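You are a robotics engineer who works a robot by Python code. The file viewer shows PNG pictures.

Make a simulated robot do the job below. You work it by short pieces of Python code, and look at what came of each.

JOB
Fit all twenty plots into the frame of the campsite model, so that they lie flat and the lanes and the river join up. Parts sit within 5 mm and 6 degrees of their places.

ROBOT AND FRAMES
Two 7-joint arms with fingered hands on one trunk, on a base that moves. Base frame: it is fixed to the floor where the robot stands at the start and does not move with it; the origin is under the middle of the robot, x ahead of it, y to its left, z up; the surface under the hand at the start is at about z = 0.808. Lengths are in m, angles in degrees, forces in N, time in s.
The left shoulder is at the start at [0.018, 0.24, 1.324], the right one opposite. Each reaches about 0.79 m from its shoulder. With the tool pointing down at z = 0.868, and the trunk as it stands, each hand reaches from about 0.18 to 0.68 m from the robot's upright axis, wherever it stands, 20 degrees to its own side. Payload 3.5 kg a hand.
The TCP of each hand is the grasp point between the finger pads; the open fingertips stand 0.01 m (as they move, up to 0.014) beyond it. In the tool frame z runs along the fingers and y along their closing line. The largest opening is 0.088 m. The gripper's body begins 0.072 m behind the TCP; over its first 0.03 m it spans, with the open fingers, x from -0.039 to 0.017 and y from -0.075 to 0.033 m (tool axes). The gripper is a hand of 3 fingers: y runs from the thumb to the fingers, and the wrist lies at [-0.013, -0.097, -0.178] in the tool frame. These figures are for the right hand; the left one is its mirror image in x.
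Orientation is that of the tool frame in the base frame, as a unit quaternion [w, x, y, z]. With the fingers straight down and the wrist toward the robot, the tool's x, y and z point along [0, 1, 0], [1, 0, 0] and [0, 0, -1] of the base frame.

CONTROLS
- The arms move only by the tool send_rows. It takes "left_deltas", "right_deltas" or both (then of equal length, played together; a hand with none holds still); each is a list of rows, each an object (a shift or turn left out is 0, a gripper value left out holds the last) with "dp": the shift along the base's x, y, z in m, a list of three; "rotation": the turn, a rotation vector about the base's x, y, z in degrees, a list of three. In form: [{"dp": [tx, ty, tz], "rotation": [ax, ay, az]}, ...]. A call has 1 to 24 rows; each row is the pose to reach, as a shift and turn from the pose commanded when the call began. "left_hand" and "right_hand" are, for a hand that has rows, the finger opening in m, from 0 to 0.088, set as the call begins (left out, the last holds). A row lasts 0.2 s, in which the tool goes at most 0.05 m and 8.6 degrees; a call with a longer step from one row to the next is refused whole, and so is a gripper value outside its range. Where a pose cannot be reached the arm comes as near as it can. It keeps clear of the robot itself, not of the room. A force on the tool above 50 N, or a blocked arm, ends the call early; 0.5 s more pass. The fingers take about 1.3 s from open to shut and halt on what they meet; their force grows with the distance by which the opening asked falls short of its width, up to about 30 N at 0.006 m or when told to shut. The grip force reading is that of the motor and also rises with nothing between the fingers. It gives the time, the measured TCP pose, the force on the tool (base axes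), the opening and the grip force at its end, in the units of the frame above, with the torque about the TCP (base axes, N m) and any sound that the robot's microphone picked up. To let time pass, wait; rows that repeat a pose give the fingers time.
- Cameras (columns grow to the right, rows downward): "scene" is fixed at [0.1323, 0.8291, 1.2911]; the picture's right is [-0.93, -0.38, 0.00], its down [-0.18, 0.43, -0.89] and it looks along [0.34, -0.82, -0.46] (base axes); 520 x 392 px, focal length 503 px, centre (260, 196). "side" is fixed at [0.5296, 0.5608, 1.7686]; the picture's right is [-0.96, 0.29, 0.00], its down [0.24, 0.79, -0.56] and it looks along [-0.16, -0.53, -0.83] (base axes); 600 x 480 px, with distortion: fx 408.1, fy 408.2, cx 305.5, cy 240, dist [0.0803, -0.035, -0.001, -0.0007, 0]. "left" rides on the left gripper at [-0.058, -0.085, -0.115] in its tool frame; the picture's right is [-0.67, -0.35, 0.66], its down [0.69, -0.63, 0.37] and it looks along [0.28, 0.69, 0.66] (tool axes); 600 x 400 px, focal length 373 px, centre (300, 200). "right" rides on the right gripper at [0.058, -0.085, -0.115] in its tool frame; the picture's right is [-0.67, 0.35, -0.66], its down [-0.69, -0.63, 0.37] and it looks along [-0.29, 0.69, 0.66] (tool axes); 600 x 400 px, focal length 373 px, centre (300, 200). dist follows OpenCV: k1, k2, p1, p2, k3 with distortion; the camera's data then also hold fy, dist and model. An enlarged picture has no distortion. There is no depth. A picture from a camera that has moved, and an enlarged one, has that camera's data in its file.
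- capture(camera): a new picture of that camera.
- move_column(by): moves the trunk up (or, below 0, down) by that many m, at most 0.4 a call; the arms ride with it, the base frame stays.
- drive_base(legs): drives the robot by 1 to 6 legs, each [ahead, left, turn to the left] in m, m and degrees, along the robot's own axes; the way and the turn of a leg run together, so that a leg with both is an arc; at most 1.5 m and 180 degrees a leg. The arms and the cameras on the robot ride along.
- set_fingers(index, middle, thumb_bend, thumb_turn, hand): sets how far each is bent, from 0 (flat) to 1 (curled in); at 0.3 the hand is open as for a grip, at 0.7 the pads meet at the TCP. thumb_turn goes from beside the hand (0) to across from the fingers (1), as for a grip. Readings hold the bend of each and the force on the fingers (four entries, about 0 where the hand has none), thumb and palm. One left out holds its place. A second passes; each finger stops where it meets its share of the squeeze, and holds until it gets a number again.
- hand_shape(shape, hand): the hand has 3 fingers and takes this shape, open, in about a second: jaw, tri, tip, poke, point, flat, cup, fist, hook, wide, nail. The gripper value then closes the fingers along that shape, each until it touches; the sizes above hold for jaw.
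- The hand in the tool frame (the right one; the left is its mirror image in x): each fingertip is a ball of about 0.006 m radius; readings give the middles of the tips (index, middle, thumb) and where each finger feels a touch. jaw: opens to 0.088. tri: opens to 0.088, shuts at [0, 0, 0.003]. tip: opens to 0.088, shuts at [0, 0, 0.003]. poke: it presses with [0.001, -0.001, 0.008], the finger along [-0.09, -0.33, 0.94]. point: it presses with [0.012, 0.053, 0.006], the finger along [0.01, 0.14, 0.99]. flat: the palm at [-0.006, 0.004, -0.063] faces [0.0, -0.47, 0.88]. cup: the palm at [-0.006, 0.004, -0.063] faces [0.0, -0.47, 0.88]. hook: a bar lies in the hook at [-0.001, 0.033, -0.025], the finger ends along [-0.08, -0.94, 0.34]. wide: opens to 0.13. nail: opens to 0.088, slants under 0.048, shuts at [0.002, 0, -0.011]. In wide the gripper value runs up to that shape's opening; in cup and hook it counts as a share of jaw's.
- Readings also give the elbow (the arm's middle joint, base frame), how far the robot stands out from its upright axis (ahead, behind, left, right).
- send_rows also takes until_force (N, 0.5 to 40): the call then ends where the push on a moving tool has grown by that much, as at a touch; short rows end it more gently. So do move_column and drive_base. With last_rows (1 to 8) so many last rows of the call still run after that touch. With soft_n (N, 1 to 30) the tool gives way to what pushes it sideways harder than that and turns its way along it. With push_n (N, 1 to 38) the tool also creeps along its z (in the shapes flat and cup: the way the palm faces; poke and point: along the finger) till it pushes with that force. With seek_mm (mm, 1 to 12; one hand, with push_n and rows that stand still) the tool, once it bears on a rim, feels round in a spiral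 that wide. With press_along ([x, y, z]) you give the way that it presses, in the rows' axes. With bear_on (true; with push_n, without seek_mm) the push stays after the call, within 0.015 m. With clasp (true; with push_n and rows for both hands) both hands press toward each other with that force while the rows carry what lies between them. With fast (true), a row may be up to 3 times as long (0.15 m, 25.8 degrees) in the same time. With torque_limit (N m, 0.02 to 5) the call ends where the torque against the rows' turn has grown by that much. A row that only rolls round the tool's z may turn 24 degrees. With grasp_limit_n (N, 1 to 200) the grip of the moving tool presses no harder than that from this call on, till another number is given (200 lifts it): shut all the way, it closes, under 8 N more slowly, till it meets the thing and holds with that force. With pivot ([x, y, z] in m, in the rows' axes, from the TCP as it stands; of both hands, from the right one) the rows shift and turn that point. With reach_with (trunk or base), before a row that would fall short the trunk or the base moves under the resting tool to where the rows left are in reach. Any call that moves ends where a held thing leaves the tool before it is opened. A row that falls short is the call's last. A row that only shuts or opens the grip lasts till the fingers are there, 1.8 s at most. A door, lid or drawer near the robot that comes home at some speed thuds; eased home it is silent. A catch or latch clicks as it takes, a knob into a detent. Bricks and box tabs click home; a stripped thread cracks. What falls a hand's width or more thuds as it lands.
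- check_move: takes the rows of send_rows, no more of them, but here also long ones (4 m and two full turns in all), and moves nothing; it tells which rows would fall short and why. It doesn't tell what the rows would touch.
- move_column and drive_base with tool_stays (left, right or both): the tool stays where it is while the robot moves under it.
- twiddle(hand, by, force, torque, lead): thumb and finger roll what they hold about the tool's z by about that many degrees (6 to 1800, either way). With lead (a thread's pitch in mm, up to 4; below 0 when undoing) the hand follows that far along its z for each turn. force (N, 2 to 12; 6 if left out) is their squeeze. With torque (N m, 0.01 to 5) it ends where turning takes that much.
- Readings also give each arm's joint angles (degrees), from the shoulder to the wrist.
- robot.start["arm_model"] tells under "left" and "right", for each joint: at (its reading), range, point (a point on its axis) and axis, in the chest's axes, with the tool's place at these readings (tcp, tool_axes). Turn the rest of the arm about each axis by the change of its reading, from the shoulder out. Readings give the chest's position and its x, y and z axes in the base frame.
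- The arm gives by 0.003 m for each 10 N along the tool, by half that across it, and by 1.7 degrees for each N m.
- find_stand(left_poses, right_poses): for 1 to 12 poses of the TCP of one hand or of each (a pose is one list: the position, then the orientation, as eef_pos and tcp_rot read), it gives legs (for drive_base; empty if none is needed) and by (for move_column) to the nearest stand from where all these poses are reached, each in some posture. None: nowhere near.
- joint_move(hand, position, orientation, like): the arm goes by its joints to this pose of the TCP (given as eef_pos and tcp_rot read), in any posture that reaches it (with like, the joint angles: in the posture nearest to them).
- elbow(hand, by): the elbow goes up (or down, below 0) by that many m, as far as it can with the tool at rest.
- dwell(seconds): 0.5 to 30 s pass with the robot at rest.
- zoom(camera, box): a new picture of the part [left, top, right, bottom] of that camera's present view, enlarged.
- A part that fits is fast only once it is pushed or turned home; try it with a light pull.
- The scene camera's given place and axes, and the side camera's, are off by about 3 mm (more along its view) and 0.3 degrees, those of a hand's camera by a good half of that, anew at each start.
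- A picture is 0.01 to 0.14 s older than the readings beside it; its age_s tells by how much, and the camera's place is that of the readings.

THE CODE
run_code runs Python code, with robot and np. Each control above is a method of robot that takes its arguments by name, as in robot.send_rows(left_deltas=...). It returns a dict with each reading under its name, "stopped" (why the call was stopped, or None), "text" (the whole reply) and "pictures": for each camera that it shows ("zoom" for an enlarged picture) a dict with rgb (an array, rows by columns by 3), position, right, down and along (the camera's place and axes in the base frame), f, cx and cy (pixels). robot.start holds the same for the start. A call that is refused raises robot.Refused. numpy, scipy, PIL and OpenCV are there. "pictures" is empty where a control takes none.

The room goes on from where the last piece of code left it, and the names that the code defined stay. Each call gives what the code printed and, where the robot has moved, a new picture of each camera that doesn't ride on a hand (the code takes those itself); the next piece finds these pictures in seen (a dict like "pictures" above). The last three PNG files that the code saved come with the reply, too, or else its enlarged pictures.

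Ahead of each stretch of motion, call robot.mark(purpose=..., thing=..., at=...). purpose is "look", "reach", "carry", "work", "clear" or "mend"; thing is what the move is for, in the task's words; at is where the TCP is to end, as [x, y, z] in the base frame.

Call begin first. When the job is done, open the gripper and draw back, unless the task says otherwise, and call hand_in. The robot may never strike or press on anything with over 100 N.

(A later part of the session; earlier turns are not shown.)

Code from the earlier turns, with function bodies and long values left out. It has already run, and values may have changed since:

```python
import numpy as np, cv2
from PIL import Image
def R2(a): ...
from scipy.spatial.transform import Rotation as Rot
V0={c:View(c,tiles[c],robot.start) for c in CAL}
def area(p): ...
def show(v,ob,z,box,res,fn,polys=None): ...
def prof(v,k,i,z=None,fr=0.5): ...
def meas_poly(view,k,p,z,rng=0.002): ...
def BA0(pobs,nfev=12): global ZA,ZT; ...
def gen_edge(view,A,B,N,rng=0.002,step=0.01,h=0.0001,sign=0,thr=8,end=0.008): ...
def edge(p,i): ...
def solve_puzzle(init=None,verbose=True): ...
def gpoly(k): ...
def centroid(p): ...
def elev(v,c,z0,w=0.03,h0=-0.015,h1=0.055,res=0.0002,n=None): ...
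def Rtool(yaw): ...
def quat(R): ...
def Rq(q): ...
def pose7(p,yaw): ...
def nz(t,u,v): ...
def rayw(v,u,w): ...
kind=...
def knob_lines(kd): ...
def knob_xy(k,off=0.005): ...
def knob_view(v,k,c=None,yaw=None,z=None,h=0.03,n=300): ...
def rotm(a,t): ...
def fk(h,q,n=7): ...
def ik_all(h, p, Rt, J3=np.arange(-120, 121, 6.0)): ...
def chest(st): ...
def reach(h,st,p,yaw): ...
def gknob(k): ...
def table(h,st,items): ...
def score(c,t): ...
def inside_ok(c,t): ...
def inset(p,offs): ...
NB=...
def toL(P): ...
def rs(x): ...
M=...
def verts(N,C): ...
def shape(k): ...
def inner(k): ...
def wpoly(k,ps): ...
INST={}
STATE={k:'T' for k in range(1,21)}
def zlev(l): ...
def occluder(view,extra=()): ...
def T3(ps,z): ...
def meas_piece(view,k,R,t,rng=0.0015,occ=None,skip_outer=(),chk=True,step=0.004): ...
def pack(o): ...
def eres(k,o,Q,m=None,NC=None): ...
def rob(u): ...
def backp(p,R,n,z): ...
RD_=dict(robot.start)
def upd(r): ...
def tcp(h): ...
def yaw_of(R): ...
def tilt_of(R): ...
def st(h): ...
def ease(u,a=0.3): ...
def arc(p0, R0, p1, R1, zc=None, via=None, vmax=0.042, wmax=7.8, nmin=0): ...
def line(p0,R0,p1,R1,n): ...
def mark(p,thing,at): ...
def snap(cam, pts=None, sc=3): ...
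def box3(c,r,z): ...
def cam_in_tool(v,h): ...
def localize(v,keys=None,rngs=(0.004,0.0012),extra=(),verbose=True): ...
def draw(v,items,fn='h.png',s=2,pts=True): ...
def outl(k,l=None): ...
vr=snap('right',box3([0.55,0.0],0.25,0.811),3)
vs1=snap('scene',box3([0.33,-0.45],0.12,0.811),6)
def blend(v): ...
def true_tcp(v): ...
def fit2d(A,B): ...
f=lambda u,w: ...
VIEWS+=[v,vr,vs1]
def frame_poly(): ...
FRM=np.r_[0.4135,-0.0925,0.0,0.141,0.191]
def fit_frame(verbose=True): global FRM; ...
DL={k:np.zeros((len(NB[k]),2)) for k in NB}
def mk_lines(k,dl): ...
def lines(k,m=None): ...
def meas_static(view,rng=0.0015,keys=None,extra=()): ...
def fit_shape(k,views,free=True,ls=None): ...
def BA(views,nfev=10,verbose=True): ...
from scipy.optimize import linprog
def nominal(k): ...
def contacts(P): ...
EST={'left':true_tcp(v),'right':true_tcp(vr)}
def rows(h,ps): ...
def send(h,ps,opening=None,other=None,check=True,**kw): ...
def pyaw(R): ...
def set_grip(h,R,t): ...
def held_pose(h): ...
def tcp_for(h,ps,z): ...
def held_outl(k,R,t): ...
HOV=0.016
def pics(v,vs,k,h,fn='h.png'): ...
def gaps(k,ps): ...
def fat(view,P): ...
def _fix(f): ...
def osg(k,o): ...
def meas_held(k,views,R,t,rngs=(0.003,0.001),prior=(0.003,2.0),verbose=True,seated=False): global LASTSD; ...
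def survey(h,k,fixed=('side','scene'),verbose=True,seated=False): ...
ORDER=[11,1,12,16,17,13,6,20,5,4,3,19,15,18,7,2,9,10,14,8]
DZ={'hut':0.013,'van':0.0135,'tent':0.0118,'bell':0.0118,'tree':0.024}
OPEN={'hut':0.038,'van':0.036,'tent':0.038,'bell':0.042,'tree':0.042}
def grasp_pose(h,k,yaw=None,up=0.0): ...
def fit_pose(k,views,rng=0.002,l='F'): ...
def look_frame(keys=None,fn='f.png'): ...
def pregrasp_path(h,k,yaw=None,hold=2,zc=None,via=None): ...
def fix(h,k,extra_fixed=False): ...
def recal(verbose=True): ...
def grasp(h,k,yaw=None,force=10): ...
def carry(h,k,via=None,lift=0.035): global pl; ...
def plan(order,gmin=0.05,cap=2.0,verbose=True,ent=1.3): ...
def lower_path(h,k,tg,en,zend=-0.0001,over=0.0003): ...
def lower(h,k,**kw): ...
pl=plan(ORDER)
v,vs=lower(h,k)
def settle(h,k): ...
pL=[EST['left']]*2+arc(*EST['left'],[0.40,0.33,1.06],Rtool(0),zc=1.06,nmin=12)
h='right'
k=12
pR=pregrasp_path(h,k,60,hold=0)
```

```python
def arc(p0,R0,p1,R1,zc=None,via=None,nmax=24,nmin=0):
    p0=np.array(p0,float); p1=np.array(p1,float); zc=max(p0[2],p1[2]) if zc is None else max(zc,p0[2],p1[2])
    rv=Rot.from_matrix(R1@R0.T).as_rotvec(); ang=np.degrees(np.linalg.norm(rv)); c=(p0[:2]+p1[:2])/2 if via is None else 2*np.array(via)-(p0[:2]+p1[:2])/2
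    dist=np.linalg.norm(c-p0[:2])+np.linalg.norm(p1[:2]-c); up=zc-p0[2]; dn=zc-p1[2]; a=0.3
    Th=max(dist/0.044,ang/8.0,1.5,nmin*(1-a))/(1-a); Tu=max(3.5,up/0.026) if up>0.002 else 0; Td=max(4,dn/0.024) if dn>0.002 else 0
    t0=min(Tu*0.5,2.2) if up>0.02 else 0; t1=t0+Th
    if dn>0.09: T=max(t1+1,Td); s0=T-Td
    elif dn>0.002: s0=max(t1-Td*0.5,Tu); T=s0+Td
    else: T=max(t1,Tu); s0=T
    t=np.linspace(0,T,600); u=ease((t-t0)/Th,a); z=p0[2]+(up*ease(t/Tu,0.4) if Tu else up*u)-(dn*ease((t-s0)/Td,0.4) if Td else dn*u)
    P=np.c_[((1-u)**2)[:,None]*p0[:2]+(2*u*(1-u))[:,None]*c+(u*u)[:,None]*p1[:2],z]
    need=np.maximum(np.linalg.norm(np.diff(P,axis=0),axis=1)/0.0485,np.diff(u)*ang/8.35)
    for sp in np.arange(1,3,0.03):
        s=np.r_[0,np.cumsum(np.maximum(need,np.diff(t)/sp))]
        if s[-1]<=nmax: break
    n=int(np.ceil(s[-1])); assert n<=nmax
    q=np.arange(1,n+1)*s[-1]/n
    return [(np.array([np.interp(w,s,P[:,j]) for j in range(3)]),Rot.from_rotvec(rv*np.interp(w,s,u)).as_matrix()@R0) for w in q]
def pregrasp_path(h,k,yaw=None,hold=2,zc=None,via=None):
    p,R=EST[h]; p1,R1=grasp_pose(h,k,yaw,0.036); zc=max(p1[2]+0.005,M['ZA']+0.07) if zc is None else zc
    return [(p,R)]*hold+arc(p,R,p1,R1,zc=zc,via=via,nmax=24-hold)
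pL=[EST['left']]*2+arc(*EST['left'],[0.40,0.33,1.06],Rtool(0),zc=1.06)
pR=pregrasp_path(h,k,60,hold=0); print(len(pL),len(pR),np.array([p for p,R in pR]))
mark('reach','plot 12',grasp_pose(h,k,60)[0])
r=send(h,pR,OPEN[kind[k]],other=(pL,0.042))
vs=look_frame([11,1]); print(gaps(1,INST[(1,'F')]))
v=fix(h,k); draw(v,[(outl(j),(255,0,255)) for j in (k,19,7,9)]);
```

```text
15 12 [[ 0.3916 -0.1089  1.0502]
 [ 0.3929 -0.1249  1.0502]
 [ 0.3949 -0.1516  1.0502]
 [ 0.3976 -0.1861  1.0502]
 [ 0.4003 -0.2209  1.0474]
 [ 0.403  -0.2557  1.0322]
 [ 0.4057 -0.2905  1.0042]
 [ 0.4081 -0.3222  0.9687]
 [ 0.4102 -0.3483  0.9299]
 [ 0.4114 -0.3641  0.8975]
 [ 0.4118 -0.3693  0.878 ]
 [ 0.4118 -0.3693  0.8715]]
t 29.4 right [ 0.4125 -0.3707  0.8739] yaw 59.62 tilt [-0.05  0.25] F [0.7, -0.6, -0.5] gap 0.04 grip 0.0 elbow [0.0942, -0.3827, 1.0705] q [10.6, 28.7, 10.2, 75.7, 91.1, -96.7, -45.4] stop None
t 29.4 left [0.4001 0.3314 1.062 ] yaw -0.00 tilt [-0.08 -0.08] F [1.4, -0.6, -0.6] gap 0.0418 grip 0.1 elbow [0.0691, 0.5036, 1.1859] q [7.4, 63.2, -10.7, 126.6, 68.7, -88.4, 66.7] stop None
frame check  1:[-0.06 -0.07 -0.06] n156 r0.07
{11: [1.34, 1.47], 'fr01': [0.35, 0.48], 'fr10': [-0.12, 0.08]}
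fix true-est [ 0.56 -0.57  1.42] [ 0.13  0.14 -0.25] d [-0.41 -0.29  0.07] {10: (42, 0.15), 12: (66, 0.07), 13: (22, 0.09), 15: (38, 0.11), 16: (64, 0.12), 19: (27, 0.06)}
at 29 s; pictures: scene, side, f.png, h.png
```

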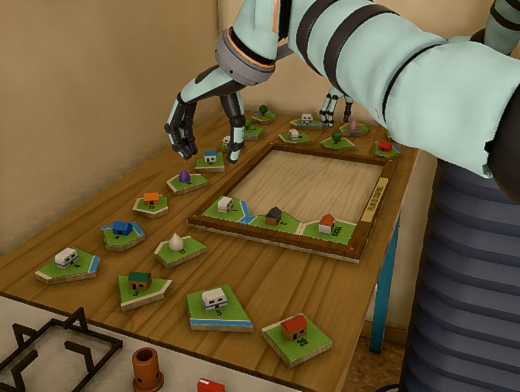

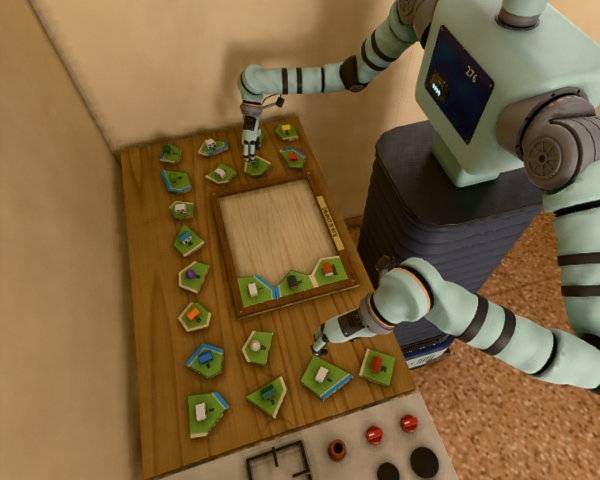

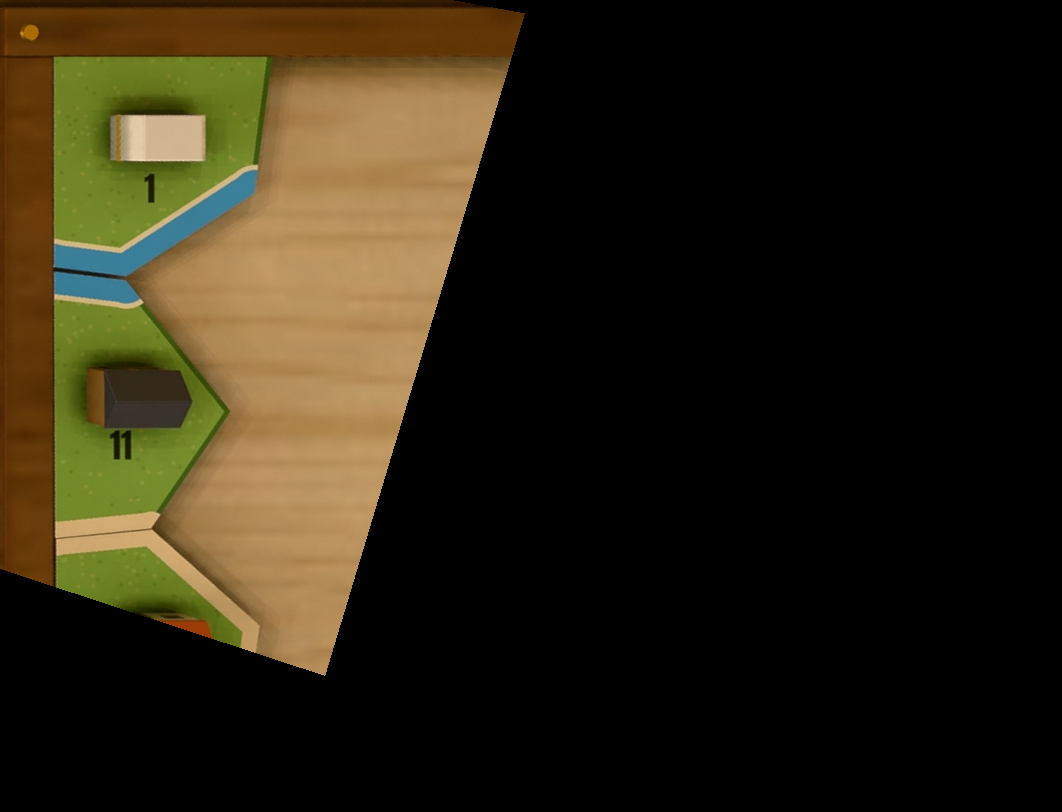

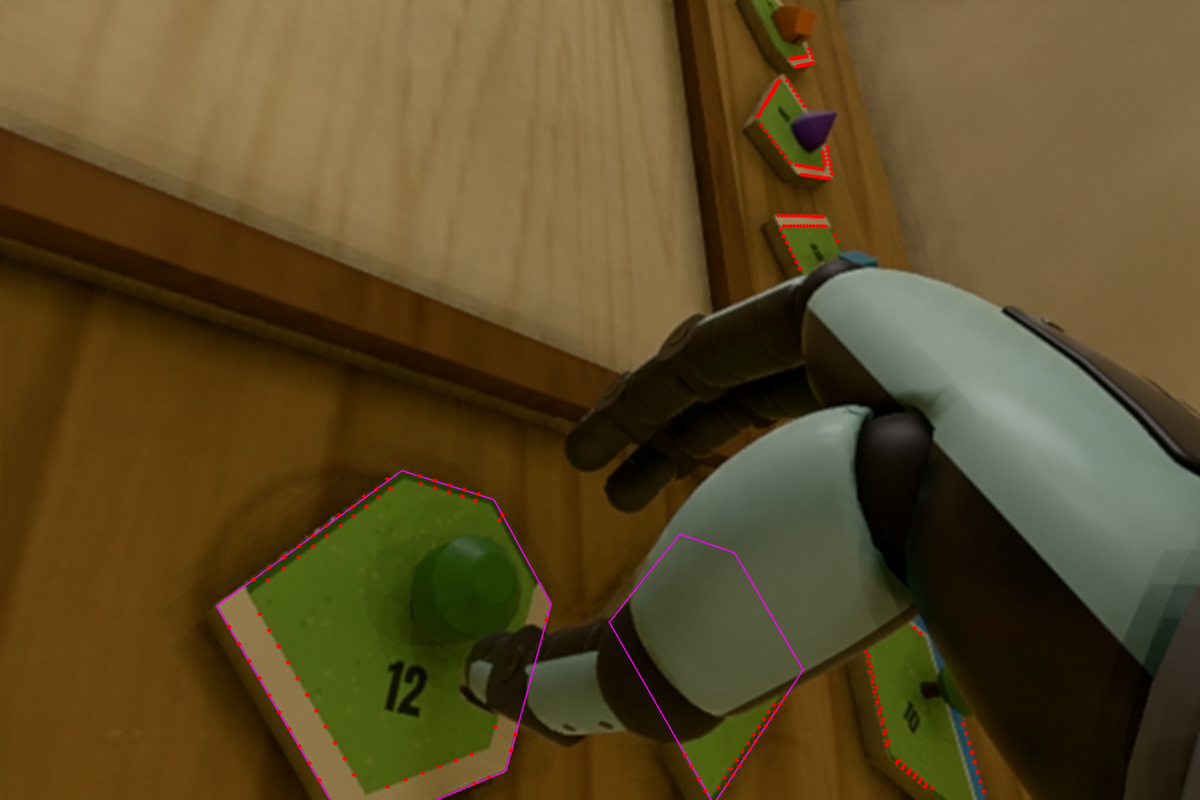

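```python
vd2=snap('side',box3([0.35,-0.44],0.13,0.811),6); vs2=snap('scene',box3([0.35,-0.44],0.13,0.811),6); vs2.ts=vs2.ts[1:]
for k2 in (2,14,12): print(k2,INST[(k2,'T')],fit_pose(k2,[vd2,vs2],0.004,'T'),INST[(k2,'T')])
for w in(vd2,vs2): meas_static(w,0.0012); VIEWS.append(w)
for w in(V0['side'],V0['scene'],vs1):
    sv=dict(STATE); STATE.update({11:'T',1:'T'}); meas_static(w,0.0012,[2,14,12]); STATE.update(sv)
for it in range(2):
    for k2 in NB:
        fit_shape(k2,VIEWS,ls=[(k2,'T' if k2 else 'F')])
    recal(it==1)
KOFF={j:centroid(shape(j))+[0.0055,0] for j in NB}; print({j:(q*1e3).round(1).tolist() for j,q in KOFF.items()})
for j in(2,12,14): print(j,DL[j].T.round(2))
def kxy(k,l=None): ps=INST[(k,l or STATE[k])]; return ps[:2]+R2(ps[2])@KOFF[k]
def grasp_pose(h,k,yaw=None,up=0.0):
    ps=INST[(k,STATE[k])]; yaw=ps[2] if yaw is None else yaw; R=Rtool(yaw); sg=1 if h=='left' else -1
    return np.r_[kxy(k),zlev(STATE[k])+DZ[kind[k]]+up]-R[:,0]*0.002*sg+R[:,1]*0.0003,R
ims=[knob_view(w,j,kxy(j),INST[(j,'T')][2],M['ZT'],h=0.04,n=400) for w in(vd2,vs2) for j in(2,14,12,7)]
Image.fromarray(np.vstack([np.hstack(ims[:4]),np.hstack(ims[4:])])).save('s.png')
EST[h]=true_tcp(v)
im=draw(v,[],None,pts=False); p,R=EST[h]; t=v.full
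for q in RD_[h+'_fingertips']:
    P=p+R@np.array(q); n=v.norm(P); D=np.linalg.norm(P-v.pose()[0]); u=(n*t['f']+[t['cx'],t['cy']])*2
    cv2.circle(im,(int(u[0]),int(u[1])),int(0.006/D*t['f']*2),(0,255,255),1,cv2.LINE_AA)
Image.fromarray(im[350:800,400:800]).resize((800,900)).save('h.png'); print(RD_[h+'_fingertips'])
```

```text
2 [ 0.2896 -0.3752 71.2902] (165, np.float64(0.06760570108583347)) [ 0.2896 -0.3752 71.2905]
14 [  0.2753  -0.5044 -92.1208] (101, np.float64(0.08082612858868396)) [  0.2753  -0.5044 -92.0706]
12 [ 0.4132 -0.3709 80.0675] (158, np.float64(0.07548697700370932)) [ 0.4132 -0.3709 80.1221]
side [ 0.35 -1.19  0.35] [ 0.028 -0.059 -0.048]
scene [ 0.61 -2.41  4.68] [ 0.077 -0.099  0.267]
left [ 0.32  1.6  -0.75] [ 0.092  0.081 -0.081]
right [-0.42 -0.81  0.16] [ 0.071 -0.204  0.076]
ZT 0.81144 ZA 0.81929 mad [0.06 0.07 0.09 0.1  0.1  0.1  0.12 0.1  0.06 0.08 0.07 0.07] d rms [0.31 0.37 0.15 0.04 0.05 0.04]
frame [412.22 -91.49   0.03 140.53 190.56] [('side', 0, 27, -0.12), ('side', 1, 15, -0.04), ('side', 3, 18, -0.07), ('scene', 0, 31, 0.06), ('scene', 2, 29, -0.0), ('scene', 3, 19, 0.32), ('left', 0, 13, 0.01), ('right', 0, 29, 0.02)]
{1: [-0.2, -0.4], 2: [0.7, 0.8], 3: [0.1, 0.3], 4: [0.1, 0.3], 5: [0.1, 0.3], 6: [-0.6, 0.5], 7: [0.0, 0.3], 8: [0.0, 0.3], 9: [0.0, 0.4], 10: [0.1, 0.3], 11: [-1.0, -0.1], 12: [-0.8, -0.4], 13: [-0.0, -0.5], 14: [5.6, 1.7], 15: [0.1, 0.3], 16: [-0.1, -0.3], 17: [-0.1, -0.1], 18: [-0.1, -0.5], 19: [-0.3, -0.1], 20: [0.0, 0.1], 0: [-0.6, -0.2]}
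2 [[ 0.02 -0.    0.02 -0.11  0.14  0.05]
 [-0.07 -0.    0.14  0.11 -0.1   0.26]]
12 [[-0.    0.06 -0.02  0.05  0.02 -0.11]
 [ 0.03 -0.15  0.07 -0.09 -0.03  0.  ]]
14 [[ 0.07 -0.01 -0.   -0.03 -0.03]
 [ 0.02  0.01  0.04 -0.02  0.04]]
[[0.0052, 0.0269, 0.0028], [-0.0087, 0.0273, 0.0033], [0.0002, -0.0285, 0.0041]]
at 29 s; pictures: s.png, h.png
```

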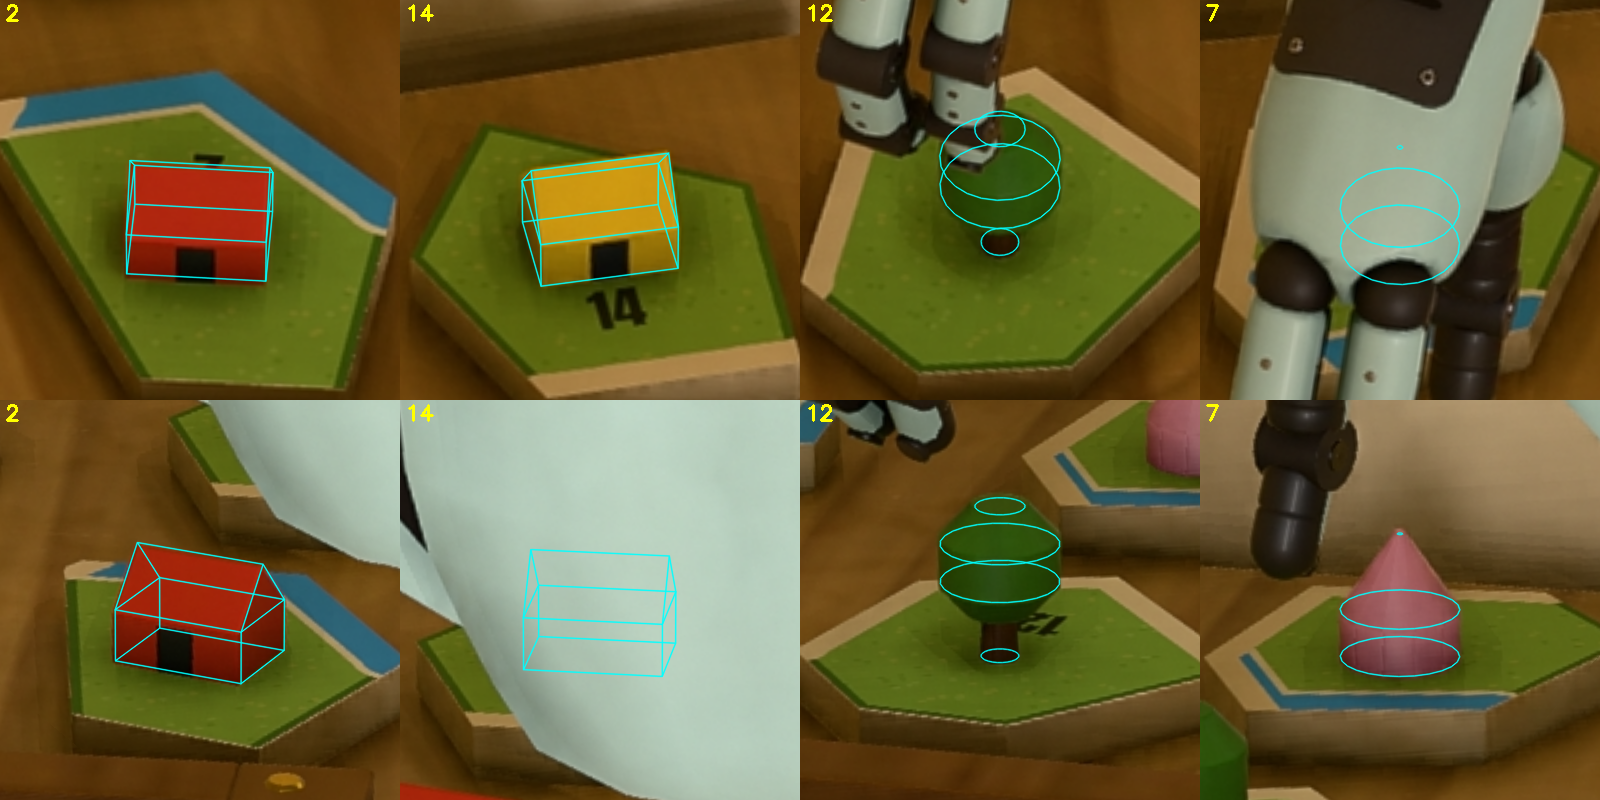

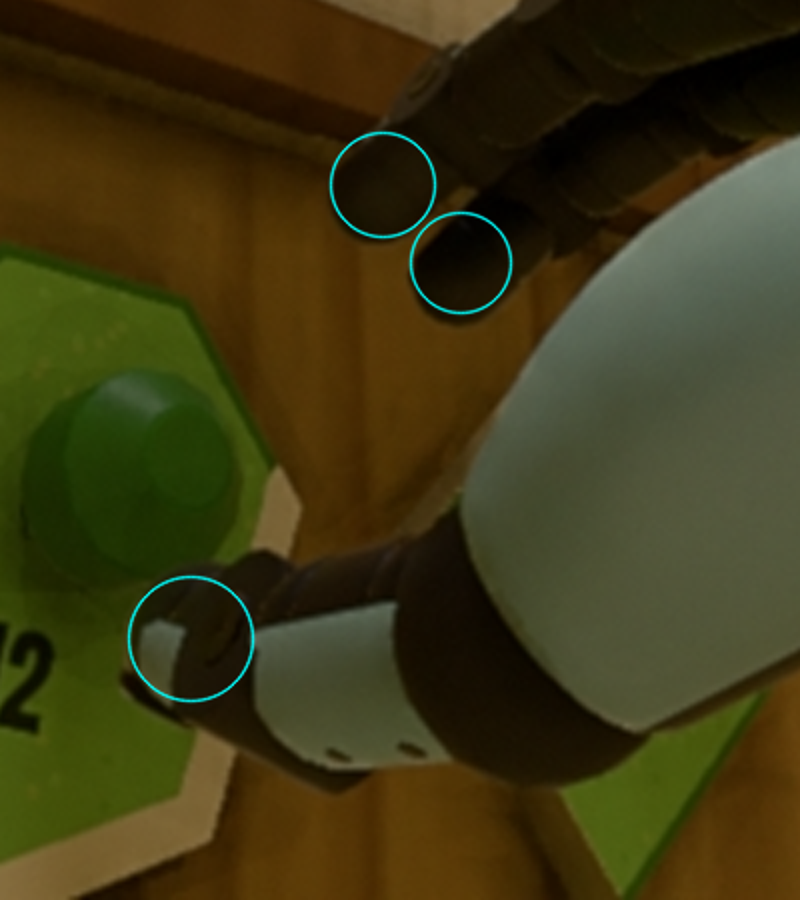

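```python
v,vs=grasp(h,k,60)
assert RD_[h+'_finger_gap']>0.008 and RD_[h+'_finger forces'][4]>2
v,vs=carry(h,k); pics(v,vs,k,h)
```

```text
t 30.8 right [ 0.4102 -0.3701  0.8361] yaw 60.34 tilt [-0.06 -0.22] F [0.8, -0.3, 0.6] gap 0.04 grip 0.1 elbow [0.1002, -0.3772, 1.0659] q [11.7, 26.6, 10.1, 68.0, 87.9, -91.9, -53.8] stop None
t 32.5 right [ 0.4105 -0.3702  0.8362] yaw 60.34 tilt [-0.06 -0.22] F [0.5, -0.7, -0.9] gap 0.0173 grip 7.0 elbow [0.1002, -0.3772, 1.0659] q [11.7, 26.7, 10.1, 68.0, 87.9, -92.0, -53.8] stop None
   fingers [5.9, 4.2, 0.0, 0.1, 9.0, 0.0] tips [[5.1, 14.8, 2.9], [-9.8, 16.1, 3.7], [-0.5, -14.4, 3.2]] touch [[0.0026, 0.0125, 0.0027], [-0.0079, 0.0119, 0.0024], [-0.001, -0.011, 0.0032]]
held 12 [ 413.79 -371.33  811.8 ] yaw 79.10 tilt [0.35 0.34] moved [ 1.58 -0.71 -0.36] sd [0.05 0.1  0.06 0.09 0.08 0.12] [('right', 87, '01234', 0.05), ('side', 97, '02345', 0.08), ('scene', 104, '012345', 0.07)] static 170 0.12
   true-est [-1.26  0.38  0.67] [-0.17  0.12  0.24] d [-0.1  -0.18 -0.23] seen [10, 13, 15, 16, 19]
12 target [ 1.07  0.73 -0.  ] entry [ 0.2  -1.65  0.  ] room 2.00 {11: [0.11, 0.05], 0: [0.05, 0.26]}
room {12: 2.0, 16: 2.0, 17: 2.0, 13: 2.0, 6: 2.0, 20: 2.0, 5: 2.0, 4: 2.0, 3: 2.0, 19: 2.0, 15: 2.0, 18: 2.0, 7: 2.0, 2: 1.22, 9: 2.0, 10: 1.55, 14: 1.96, 8: 1.22}
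t 37.2 right [0.3775 0.0141 0.8587] yaw -18.39 tilt [ 0.22 -0.69] F [0.4, -0.4, -0.6] gap 0.0174 grip 10.3 elbow [0.1217, -0.2081, 1.0405] q [18.1, -1.3, -51.8, 84.3, 8.9, -103.6, 107.8] stop None
held 12 [378.29  11.05 834.55] yaw 0.50 tilt [ 0.07 -0.89] moved [-0.43 -0.05 -0.22] sd [0.04 0.07 0.06 0.08 0.08 0.11] [('right', 88, '01234', 0.06), ('side', 105, '012345', 0.1), ('scene', 101, '012345', 0.1)] static 259 0.10
   true-est [ 0.36  0.48 -0.5 ] [-0.37 -0.03  0.32] d [ 0.55 -1.13  0.04] seen [1, 11, 15, 16, 0]
to entry [-0.01 -0.25] -0.47 height 15.25
at 37 s; pictures: scene, side, h.png
```

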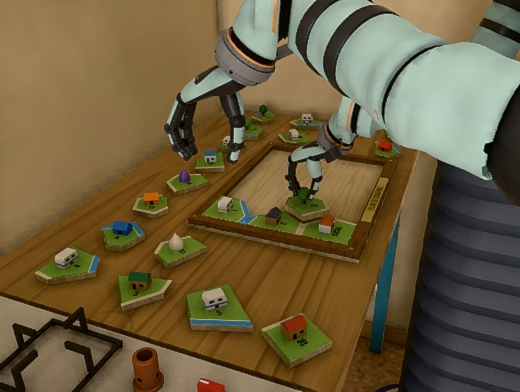

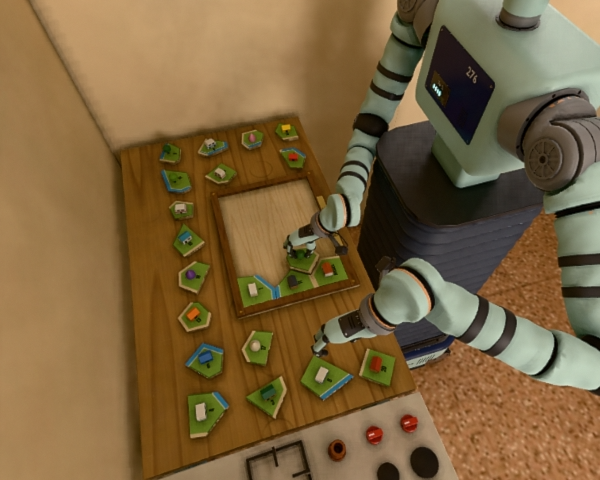

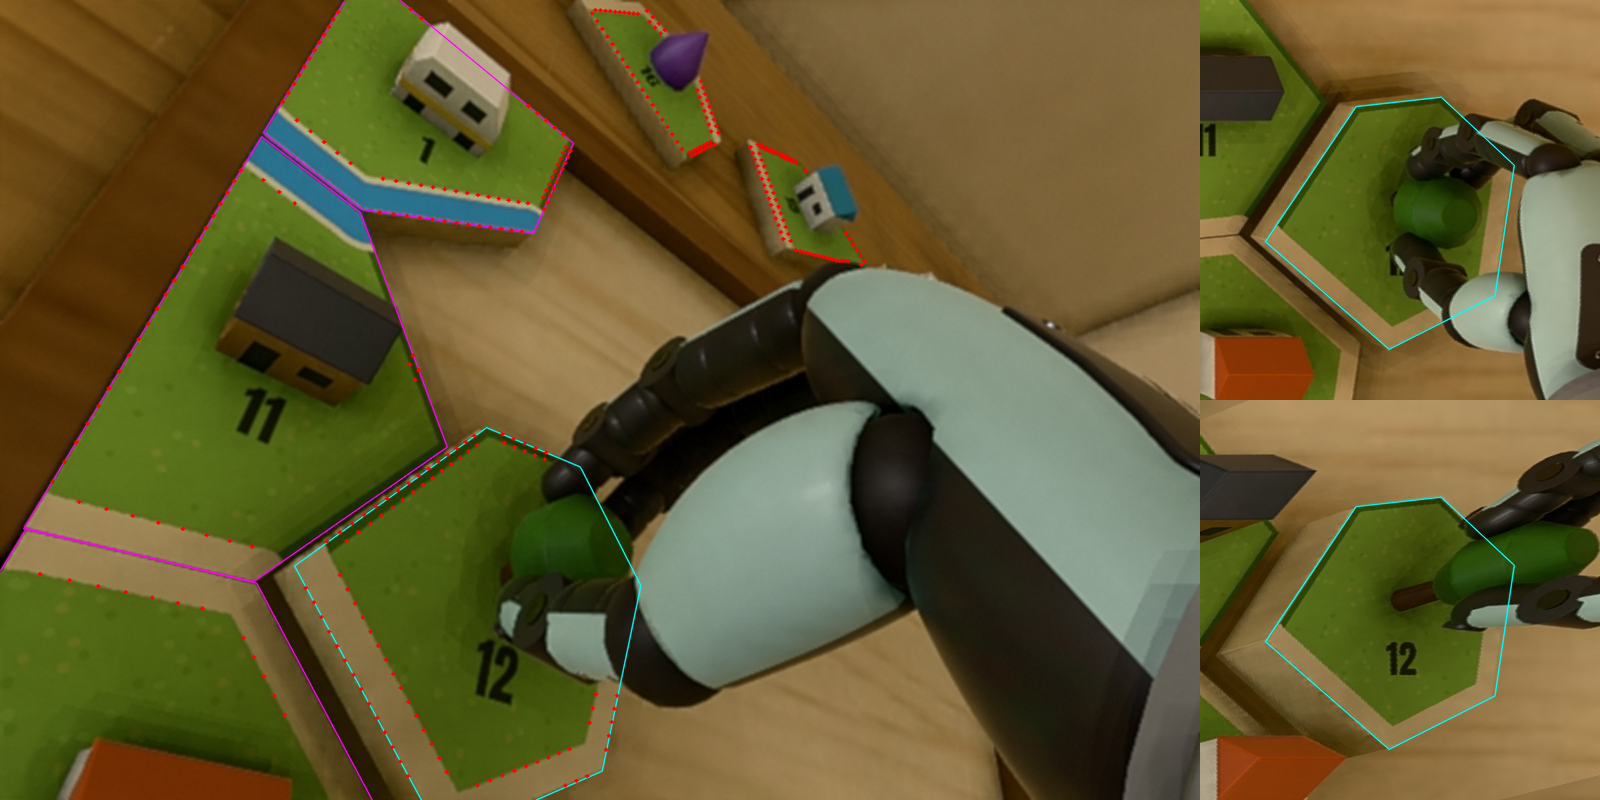

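```python
R,t=held_pose(h); d0=v.d.copy()
for sub in ([v],[v,vs[0]],[v,vs[1]],vs,[vs[0]]):
    v.d=d0.copy(); meas_held(k,sub,R,t)
v.d=d0.copy(); meas_held(k,[v]+vs,R,t)
for w in [v]+vs:
    o=w.extra[0]; p,Rc=w.pose(); r=o['n']@Rc[:,:2].T+Rc[:,2]; pl_=R.T@(p-t); rl=r@R; d=eres(k,o,(pl_-(pl_[2]/rl[:,2])[:,None]*rl)[:,:2])*1e3
    print(w.cam,[(int(e),int(i),int(((o['i']==e)&(o['inn']==i)).sum()),round(float(np.median(d[(o['i']==e)&(o['inn']==i)])),2)) for e,i in sorted(set(zip(o['i'],o['inn'])))])
Image.fromarray(np.hstack([vs[1].ts[-1]['rgb']])).resize((1040,784)).save('s.png')
```

```text
held 12 [378.43  10.95 834.31] yaw 0.50 tilt [ 0.11 -0.8 ] moved [ 0.14 -0.1  -0.24] sd [0.13 0.14 0.28 0.31 0.2  0.17] [('right', 88, '01234', 0.05)] static 259 0.11
held 12 [378.27  11.06 834.59] yaw 0.49 tilt [ 0.11 -0.93] moved [-0.03  0.02  0.05] sd [0.05 0.09 0.14 0.17 0.17 0.13] [('right', 88, '01234', 0.07), ('side', 105, '012345', 0.09)] static 259 0.10
held 12 [378.35  10.97 834.49] yaw 0.52 tilt [ 0.08 -0.89] moved [ 0.06 -0.08 -0.06] sd [0.05 0.11 0.07 0.09 0.09 0.13] [('right', 88, '01234', 0.06), ('scene', 101, '012345', 0.1)] static 259 0.11
held 12 [378.27  11.09 834.58] yaw 0.52 tilt [ 0.05 -0.88] moved [-0.02  0.05  0.03] sd [0.04 0.09 0.07 0.09 0.09 0.16] [('side', 105, '012345', 0.1), ('scene', 101, '012345', 0.1)] 
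held 12 [378.28  11.2  834.83] yaw 0.53 tilt [-0.1  -0.87] moved [-0.01  0.16  0.28] sd [0.27 0.89 1.54 0.31 0.38 0.26] [('side', 105, '012345', 0.1)] 
held 12 [378.29  11.05 834.55] yaw 0.50 tilt [ 0.07 -0.89] moved [-0.  0. -0.] sd [0.04 0.07 0.06 0.08 0.08 0.11] [('right', 88, '01234', 0.06), ('side', 105, '012345', 0.1), ('scene', 101, '012345', 0.11)] static 259 0.10
right [(0, 0, 5, -0.21), (0, 1, 3, 0.12), (1, 0, 3, -0.32), (1, 1, 9, -0.03), (2, 0, 14, 0.07), (2, 1, 15, -0.04), (3, 0, 15, 0.17), (3, 1, 14, -0.04), (4, 0, 5, 0.04), (4, 1, 5, -0.09)]
side [(0, 0, 11, -0.16), (0, 1, 4, 0.17), (1, 0, 6, -0.19), (1, 1, 4, 0.16), (2, 0, 17, 0.01), (2, 1, 15, 0.09), (3, 0, 15, 0.11), (3, 1, 14, -0.09), (4, 0, 7, 0.03), (4, 1, 7, -0.11), (5, 0, 3, 0.11), (5, 1, 2, 0.1)]
scene [(0, 0, 3, -0.26), (0, 1, 5, 0.13), (1, 0, 11, -0.31), (1, 1, 9, 0.02), (2, 0, 7, 0.61), (2, 1, 15, -0.06), (3, 0, 15, 0.15), (3, 1, 14, -0.02), (4, 0, 7, 0.13), (4, 1, 7, -0.02), (5, 0, 3, 0.02), (5, 1, 5, -0.11)]
at 37 s; pictures: s.png
```

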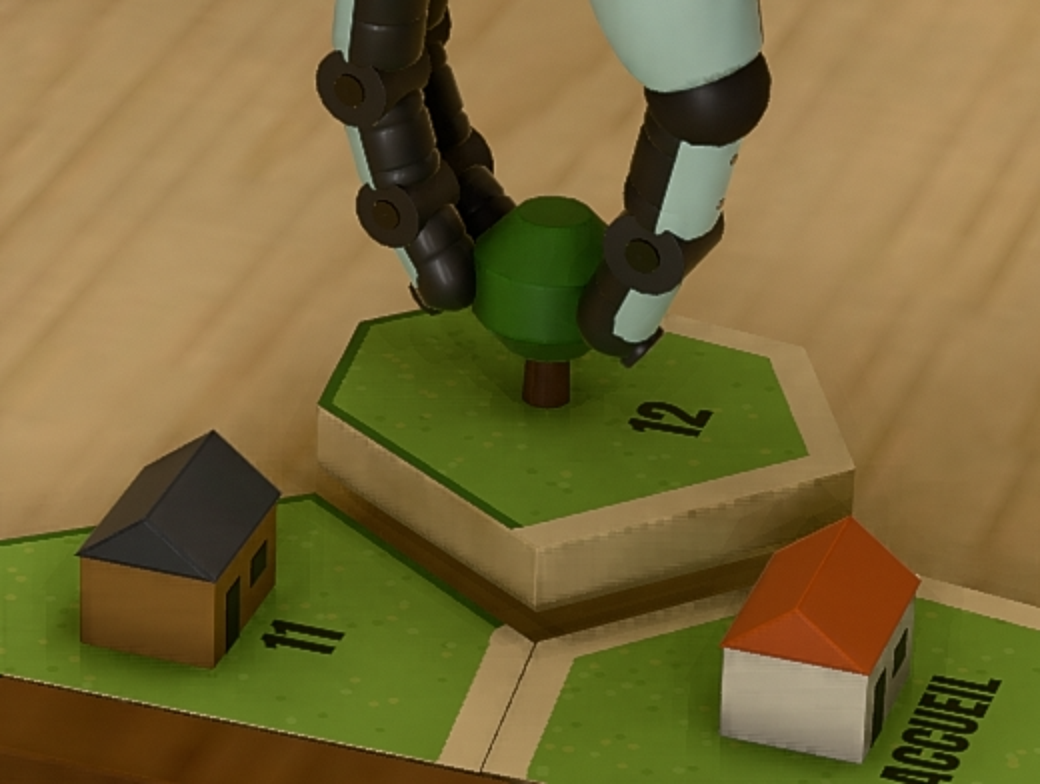

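```python
v,vs=lower(h,k); pics(v,vs,k,h)
```

```text
t 39.2 right [0.3777 0.0155 0.8435] yaw -18.95 tilt [ 0.49 -1.48] F [-0.1, -0.3, 0.1] gap 0.0177 grip 10.1 elbow [0.1352, -0.2074, 1.046] q [20.6, -0.4, -55.4, 80.4, 10.5, -102.9, 112.4] stop None
held 12 [377.54  11.85 819.48] yaw -0.03 tilt [-0.18  0.1 ] moved [-0.02 -0.06  0.03] sd [0.04 0.07 0.07 0.09 0.11 0.13] [('right', 59, '01234', 0.05), ('side', 70, '012345', 0.06), ('scene', 58, '012345', 0.05)] static 274 0.10
   true-est [-0.55 -0.87  0.3 ] [ 0.   -0.11 -0.02] d [ 0.9  -1.   -0.38] seen [1, 11, 15, 16, 18, 0]
to target [0.55 0.6  0.06] height 0.19 gaps {11: [0.94, 0.81], 0: [0.07, 0.22]}
at 39 s; pictures: scene, side, h.png
```

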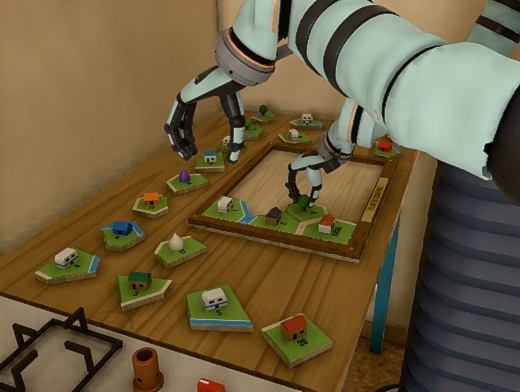

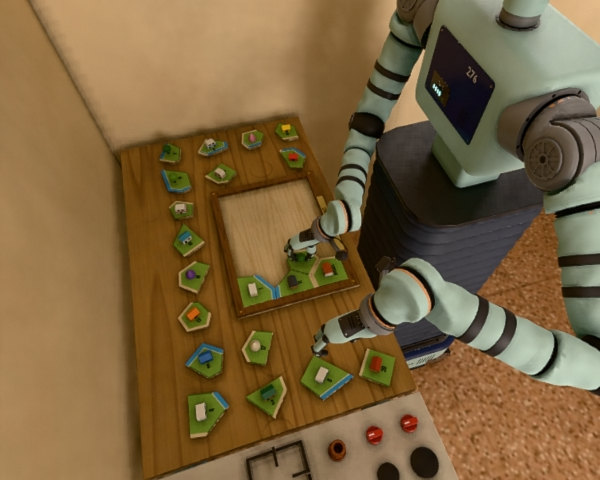

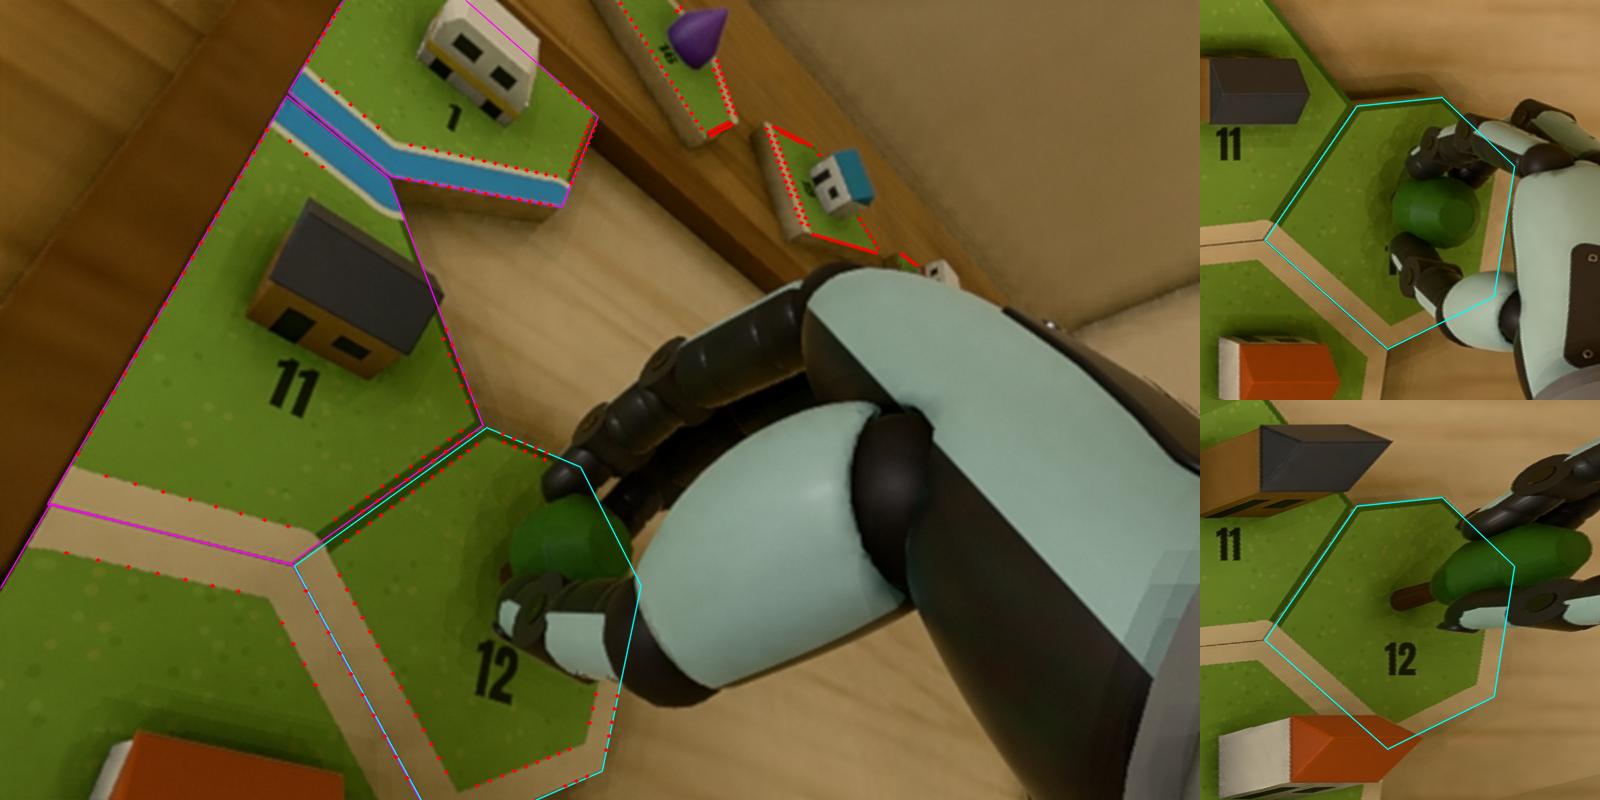

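```python
def rooms_if(k,ps):
    sv=STATE[k]; old=INST.get((k,'F')); STATE[k]='F'; INST[(k,'F')]=ps
    try: o=plan(ORDER,verbose=False)
    finally:
        STATE[k]=sv
    return {j:round(float(q[2]),2) for j,q in o.items() if q[2]<1.95}
R,t=held_pose(h); print(rooms_if(k,np.r_[t[:2],pyaw(R)]),rooms_if(k,pl[k][0]))
def stand_now(): a=RD_['robot x, y, heading']; return (a[0],a[1],a[2],RD_['chest position'][2]-1.3232)
def virt_check(h,stn,poses,start=None):
    # would these poses be in reach from another stand? (asked in the present stand's terms; nothing moves)
    s0=stand_now(); Ra=Rot.from_euler('z',s0[2]-stn[2],degrees=True).as_matrix(); ps=[]
    for p,R in poses: ps.append((np.array([s0[0],s0[1],s0[3]])+Ra@(np.array(p)-[stn[0],stn[1],stn[3]]),Ra@R))
    t=robot.check_move(**{h+'_deltas':rows(h,ps)})['text']
    return ' | '.join(l for l in t.split('\n') if 'fingertips' not in l)
def job_poses(h,k,yaw=None):
    a=grasp_pose(h,k,yaw); d=nominal(k)[2]-INST[(k,'T')][2]; Rz=Rot.from_euler('z',d,degrees=True).as_matrix()
    b=(np.r_[nominal(k)[:2],M['ZA']]+Rz@(a[0]-np.r_[INST[(k,'T')][:2],M['ZT']]),Rz@a[1]); u=np.array([0,0,0.055])
    return [(a[0]+u,a[1]),a,(a[0]+u,a[1]),(b[0]+u,b[1]),b,(b[0]+u,b[1])]
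for stn in((-0.005,-0.02,-30,-0.14),(-0.005,-0.04,-35,-0.12)):
    print(stn)
    for j,y in((16,-25),(17,-20),(13,None),(6,None),(20,None),(5,None),(4,None),(3,None)):
        print('  ',j,virt_check('left',stn,job_poses('left',j,y)))
```

```text
{2: 1.22, 10: 1.57, 8: 1.22} {2: 1.22, 10: 1.55, 8: 1.22}
(-0.005, -0.02, -30, -0.14)
   16 every row is in reach
   17 left hand would fall short: row 4, 5, 6 (row 4: the arm would meet the other arm; short by 0.026 m and 2.0 degrees; the last pose is in reach with the trunk moved by -0.05 m; with reach_with the robot looks for a place from which the rows are in reach)
   13 every row is in reach
   6 every row is in reach
   20 left hand would fall short: row 4, 5, 6 (row 4: joint 4 at its end (1 is at the shoulder); short by 0.537 m and 34.0 degrees; another posture of the arm reaches the last pose; with reach_with the robot looks for a place from which the rows are in reach)
   5 every row is in reach
   4 every row is in reach
   3 every row is in reach
(-0.005, -0.04, -35, -0.12)
   16 left hand would fall short: row 4, 6 (row 4: joint 4 at its end (1 is at the shoulder); short by 0.028 m and 2.0 degrees; the last pose is in reach with the trunk moved by 0.05 m; with reach_with the robot looks for a place from which the rows are in reach)
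   17 every row is in reach
   13 every row is in reach
   6 every row is in reach
   20 left hand would fall short: row 4, 5, 6 (row 4: joint 1, 4 at its end (1 is at the shoulder); short by 0.501 m and 31.0 degrees; another posture of the arm reaches the last pose; with reach_with the robot looks for a place from which the rows are in reach)
   5 every row is in reach
   4 every row is in reach
   3 every row is in reach
at 39 s; pictures: scene, side
```

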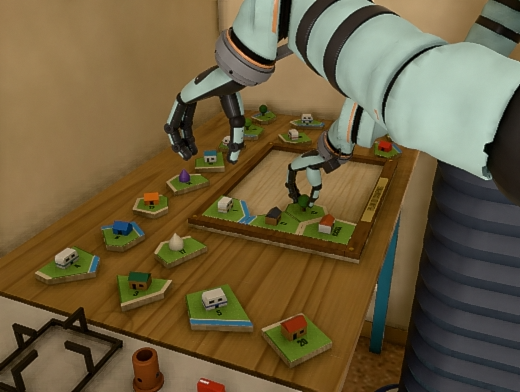

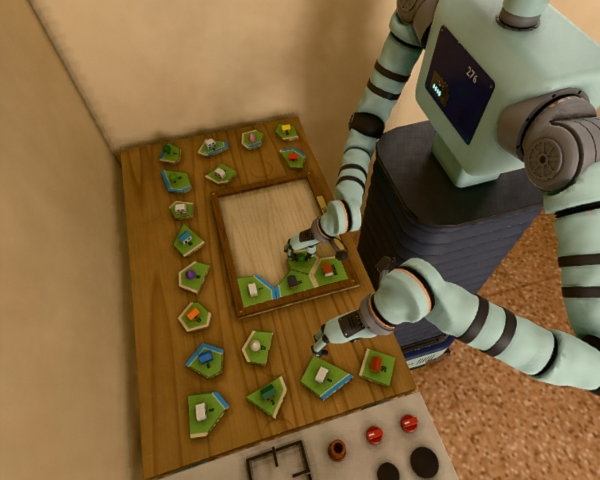

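```python
wd=snap('side',box3([0,0],0.25,1.0),2); ws=snap('scene',box3([0.05,0],0.2,1.0),2)
ims=[]
for z in(1.0,1.03):
    for w in(wd,ws):
        im=w.ortho(z,-0.2,0.25,-0.25,0.25,0.0008).copy()
        for x in(0,0.1,0.15,0.217): cv2.line(im,(0,int((0.25-x)/0.0008)),(625,int((0.25-x)/0.0008)),(255,255,0),1)
        for y in(-0.15,0,0.15): cv2.line(im,(int((0.25-y)/0.0008),0),(int((0.25-y)/0.0008),562),(255,255,0),1)
        ims.append(im)
Image.fromarray(np.vstack([np.hstack(ims[:2]),np.hstack(ims[2:])])).save('s.png')
```

```text
at 39 s; pictures: s.png
```

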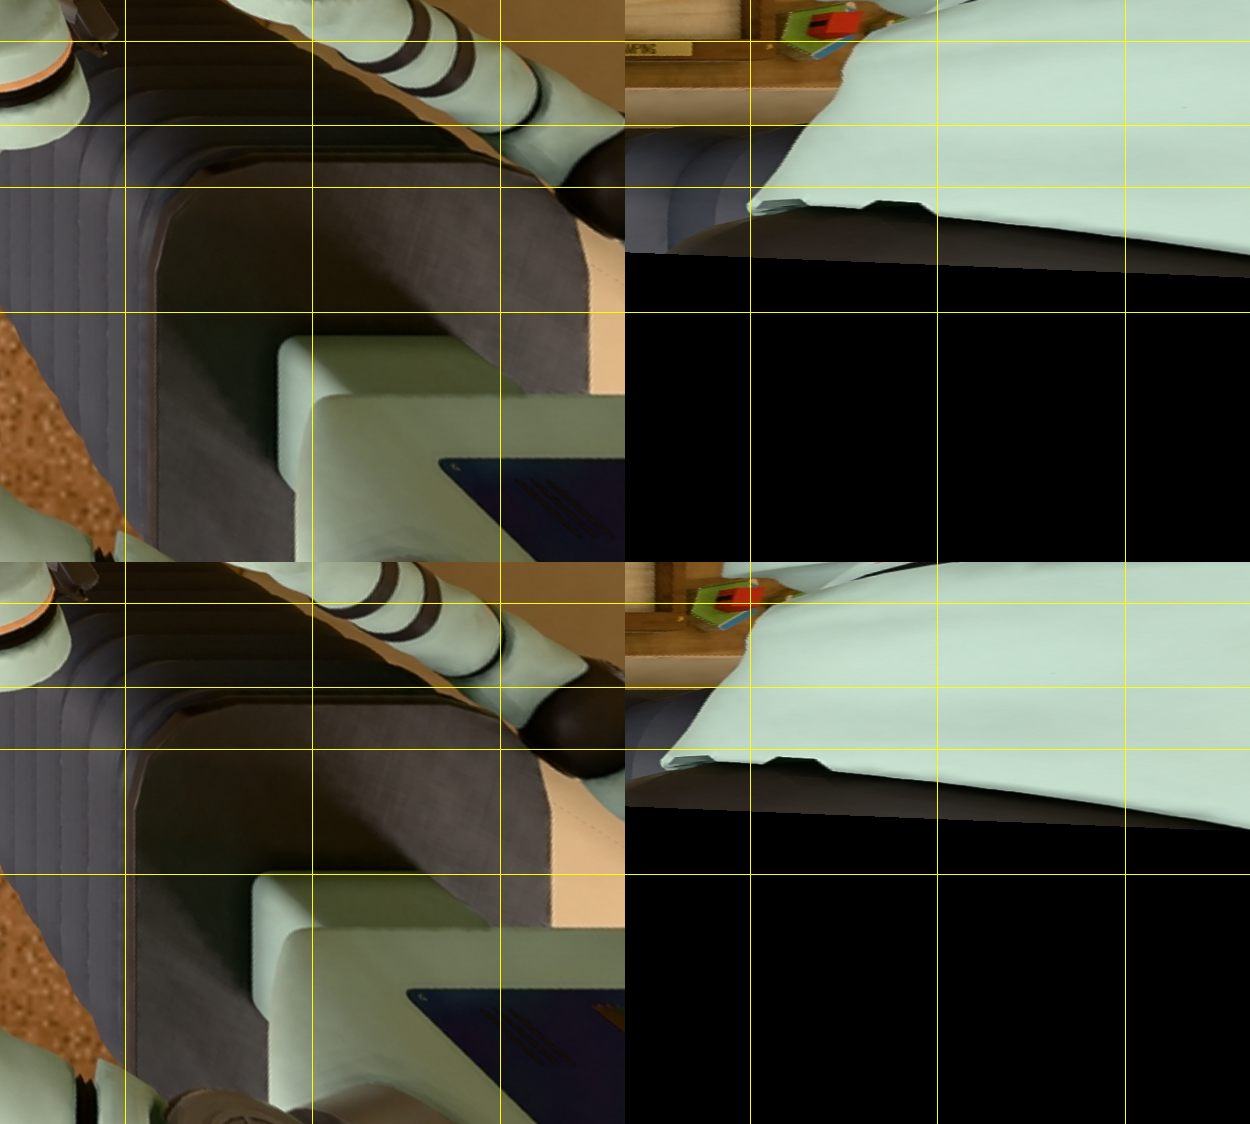

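```python
settle('right',12)
park=np.array([0.27,-0.33,0.92])
mark('clear','plot 12',park)
r=send('right',[EST['right']]*2+arc(*EST['right'],park,Rtool(0),zc=0.92,nmax=22),OPEN['tree']); print(RD_['stands out'])
vs=look_frame([11,1,12]); print(gaps(12,INST[(12,'F')]))
```

```text
t 44.3 right [ 0.2682 -0.33    0.92  ] yaw -0.49 tilt [0.08 0.08] F [0.3, -0.1, 0.6] gap 0.0409 grip 0.1 elbow [-0.0146, -0.5266, 1.2212] q [-13.9, 73.5, -33.6, 131.2, 21.7, -57.5, 85.1] stop None
[0.455, 0.23, 0.583, 0.6]
frame check  12:[-0.07 -0.09 -0.23] n118 r0.09
{11: [1.14, 0.78], 0: [0.18, 0.1]}
at 44 s; pictures: scene, side, f.png
```

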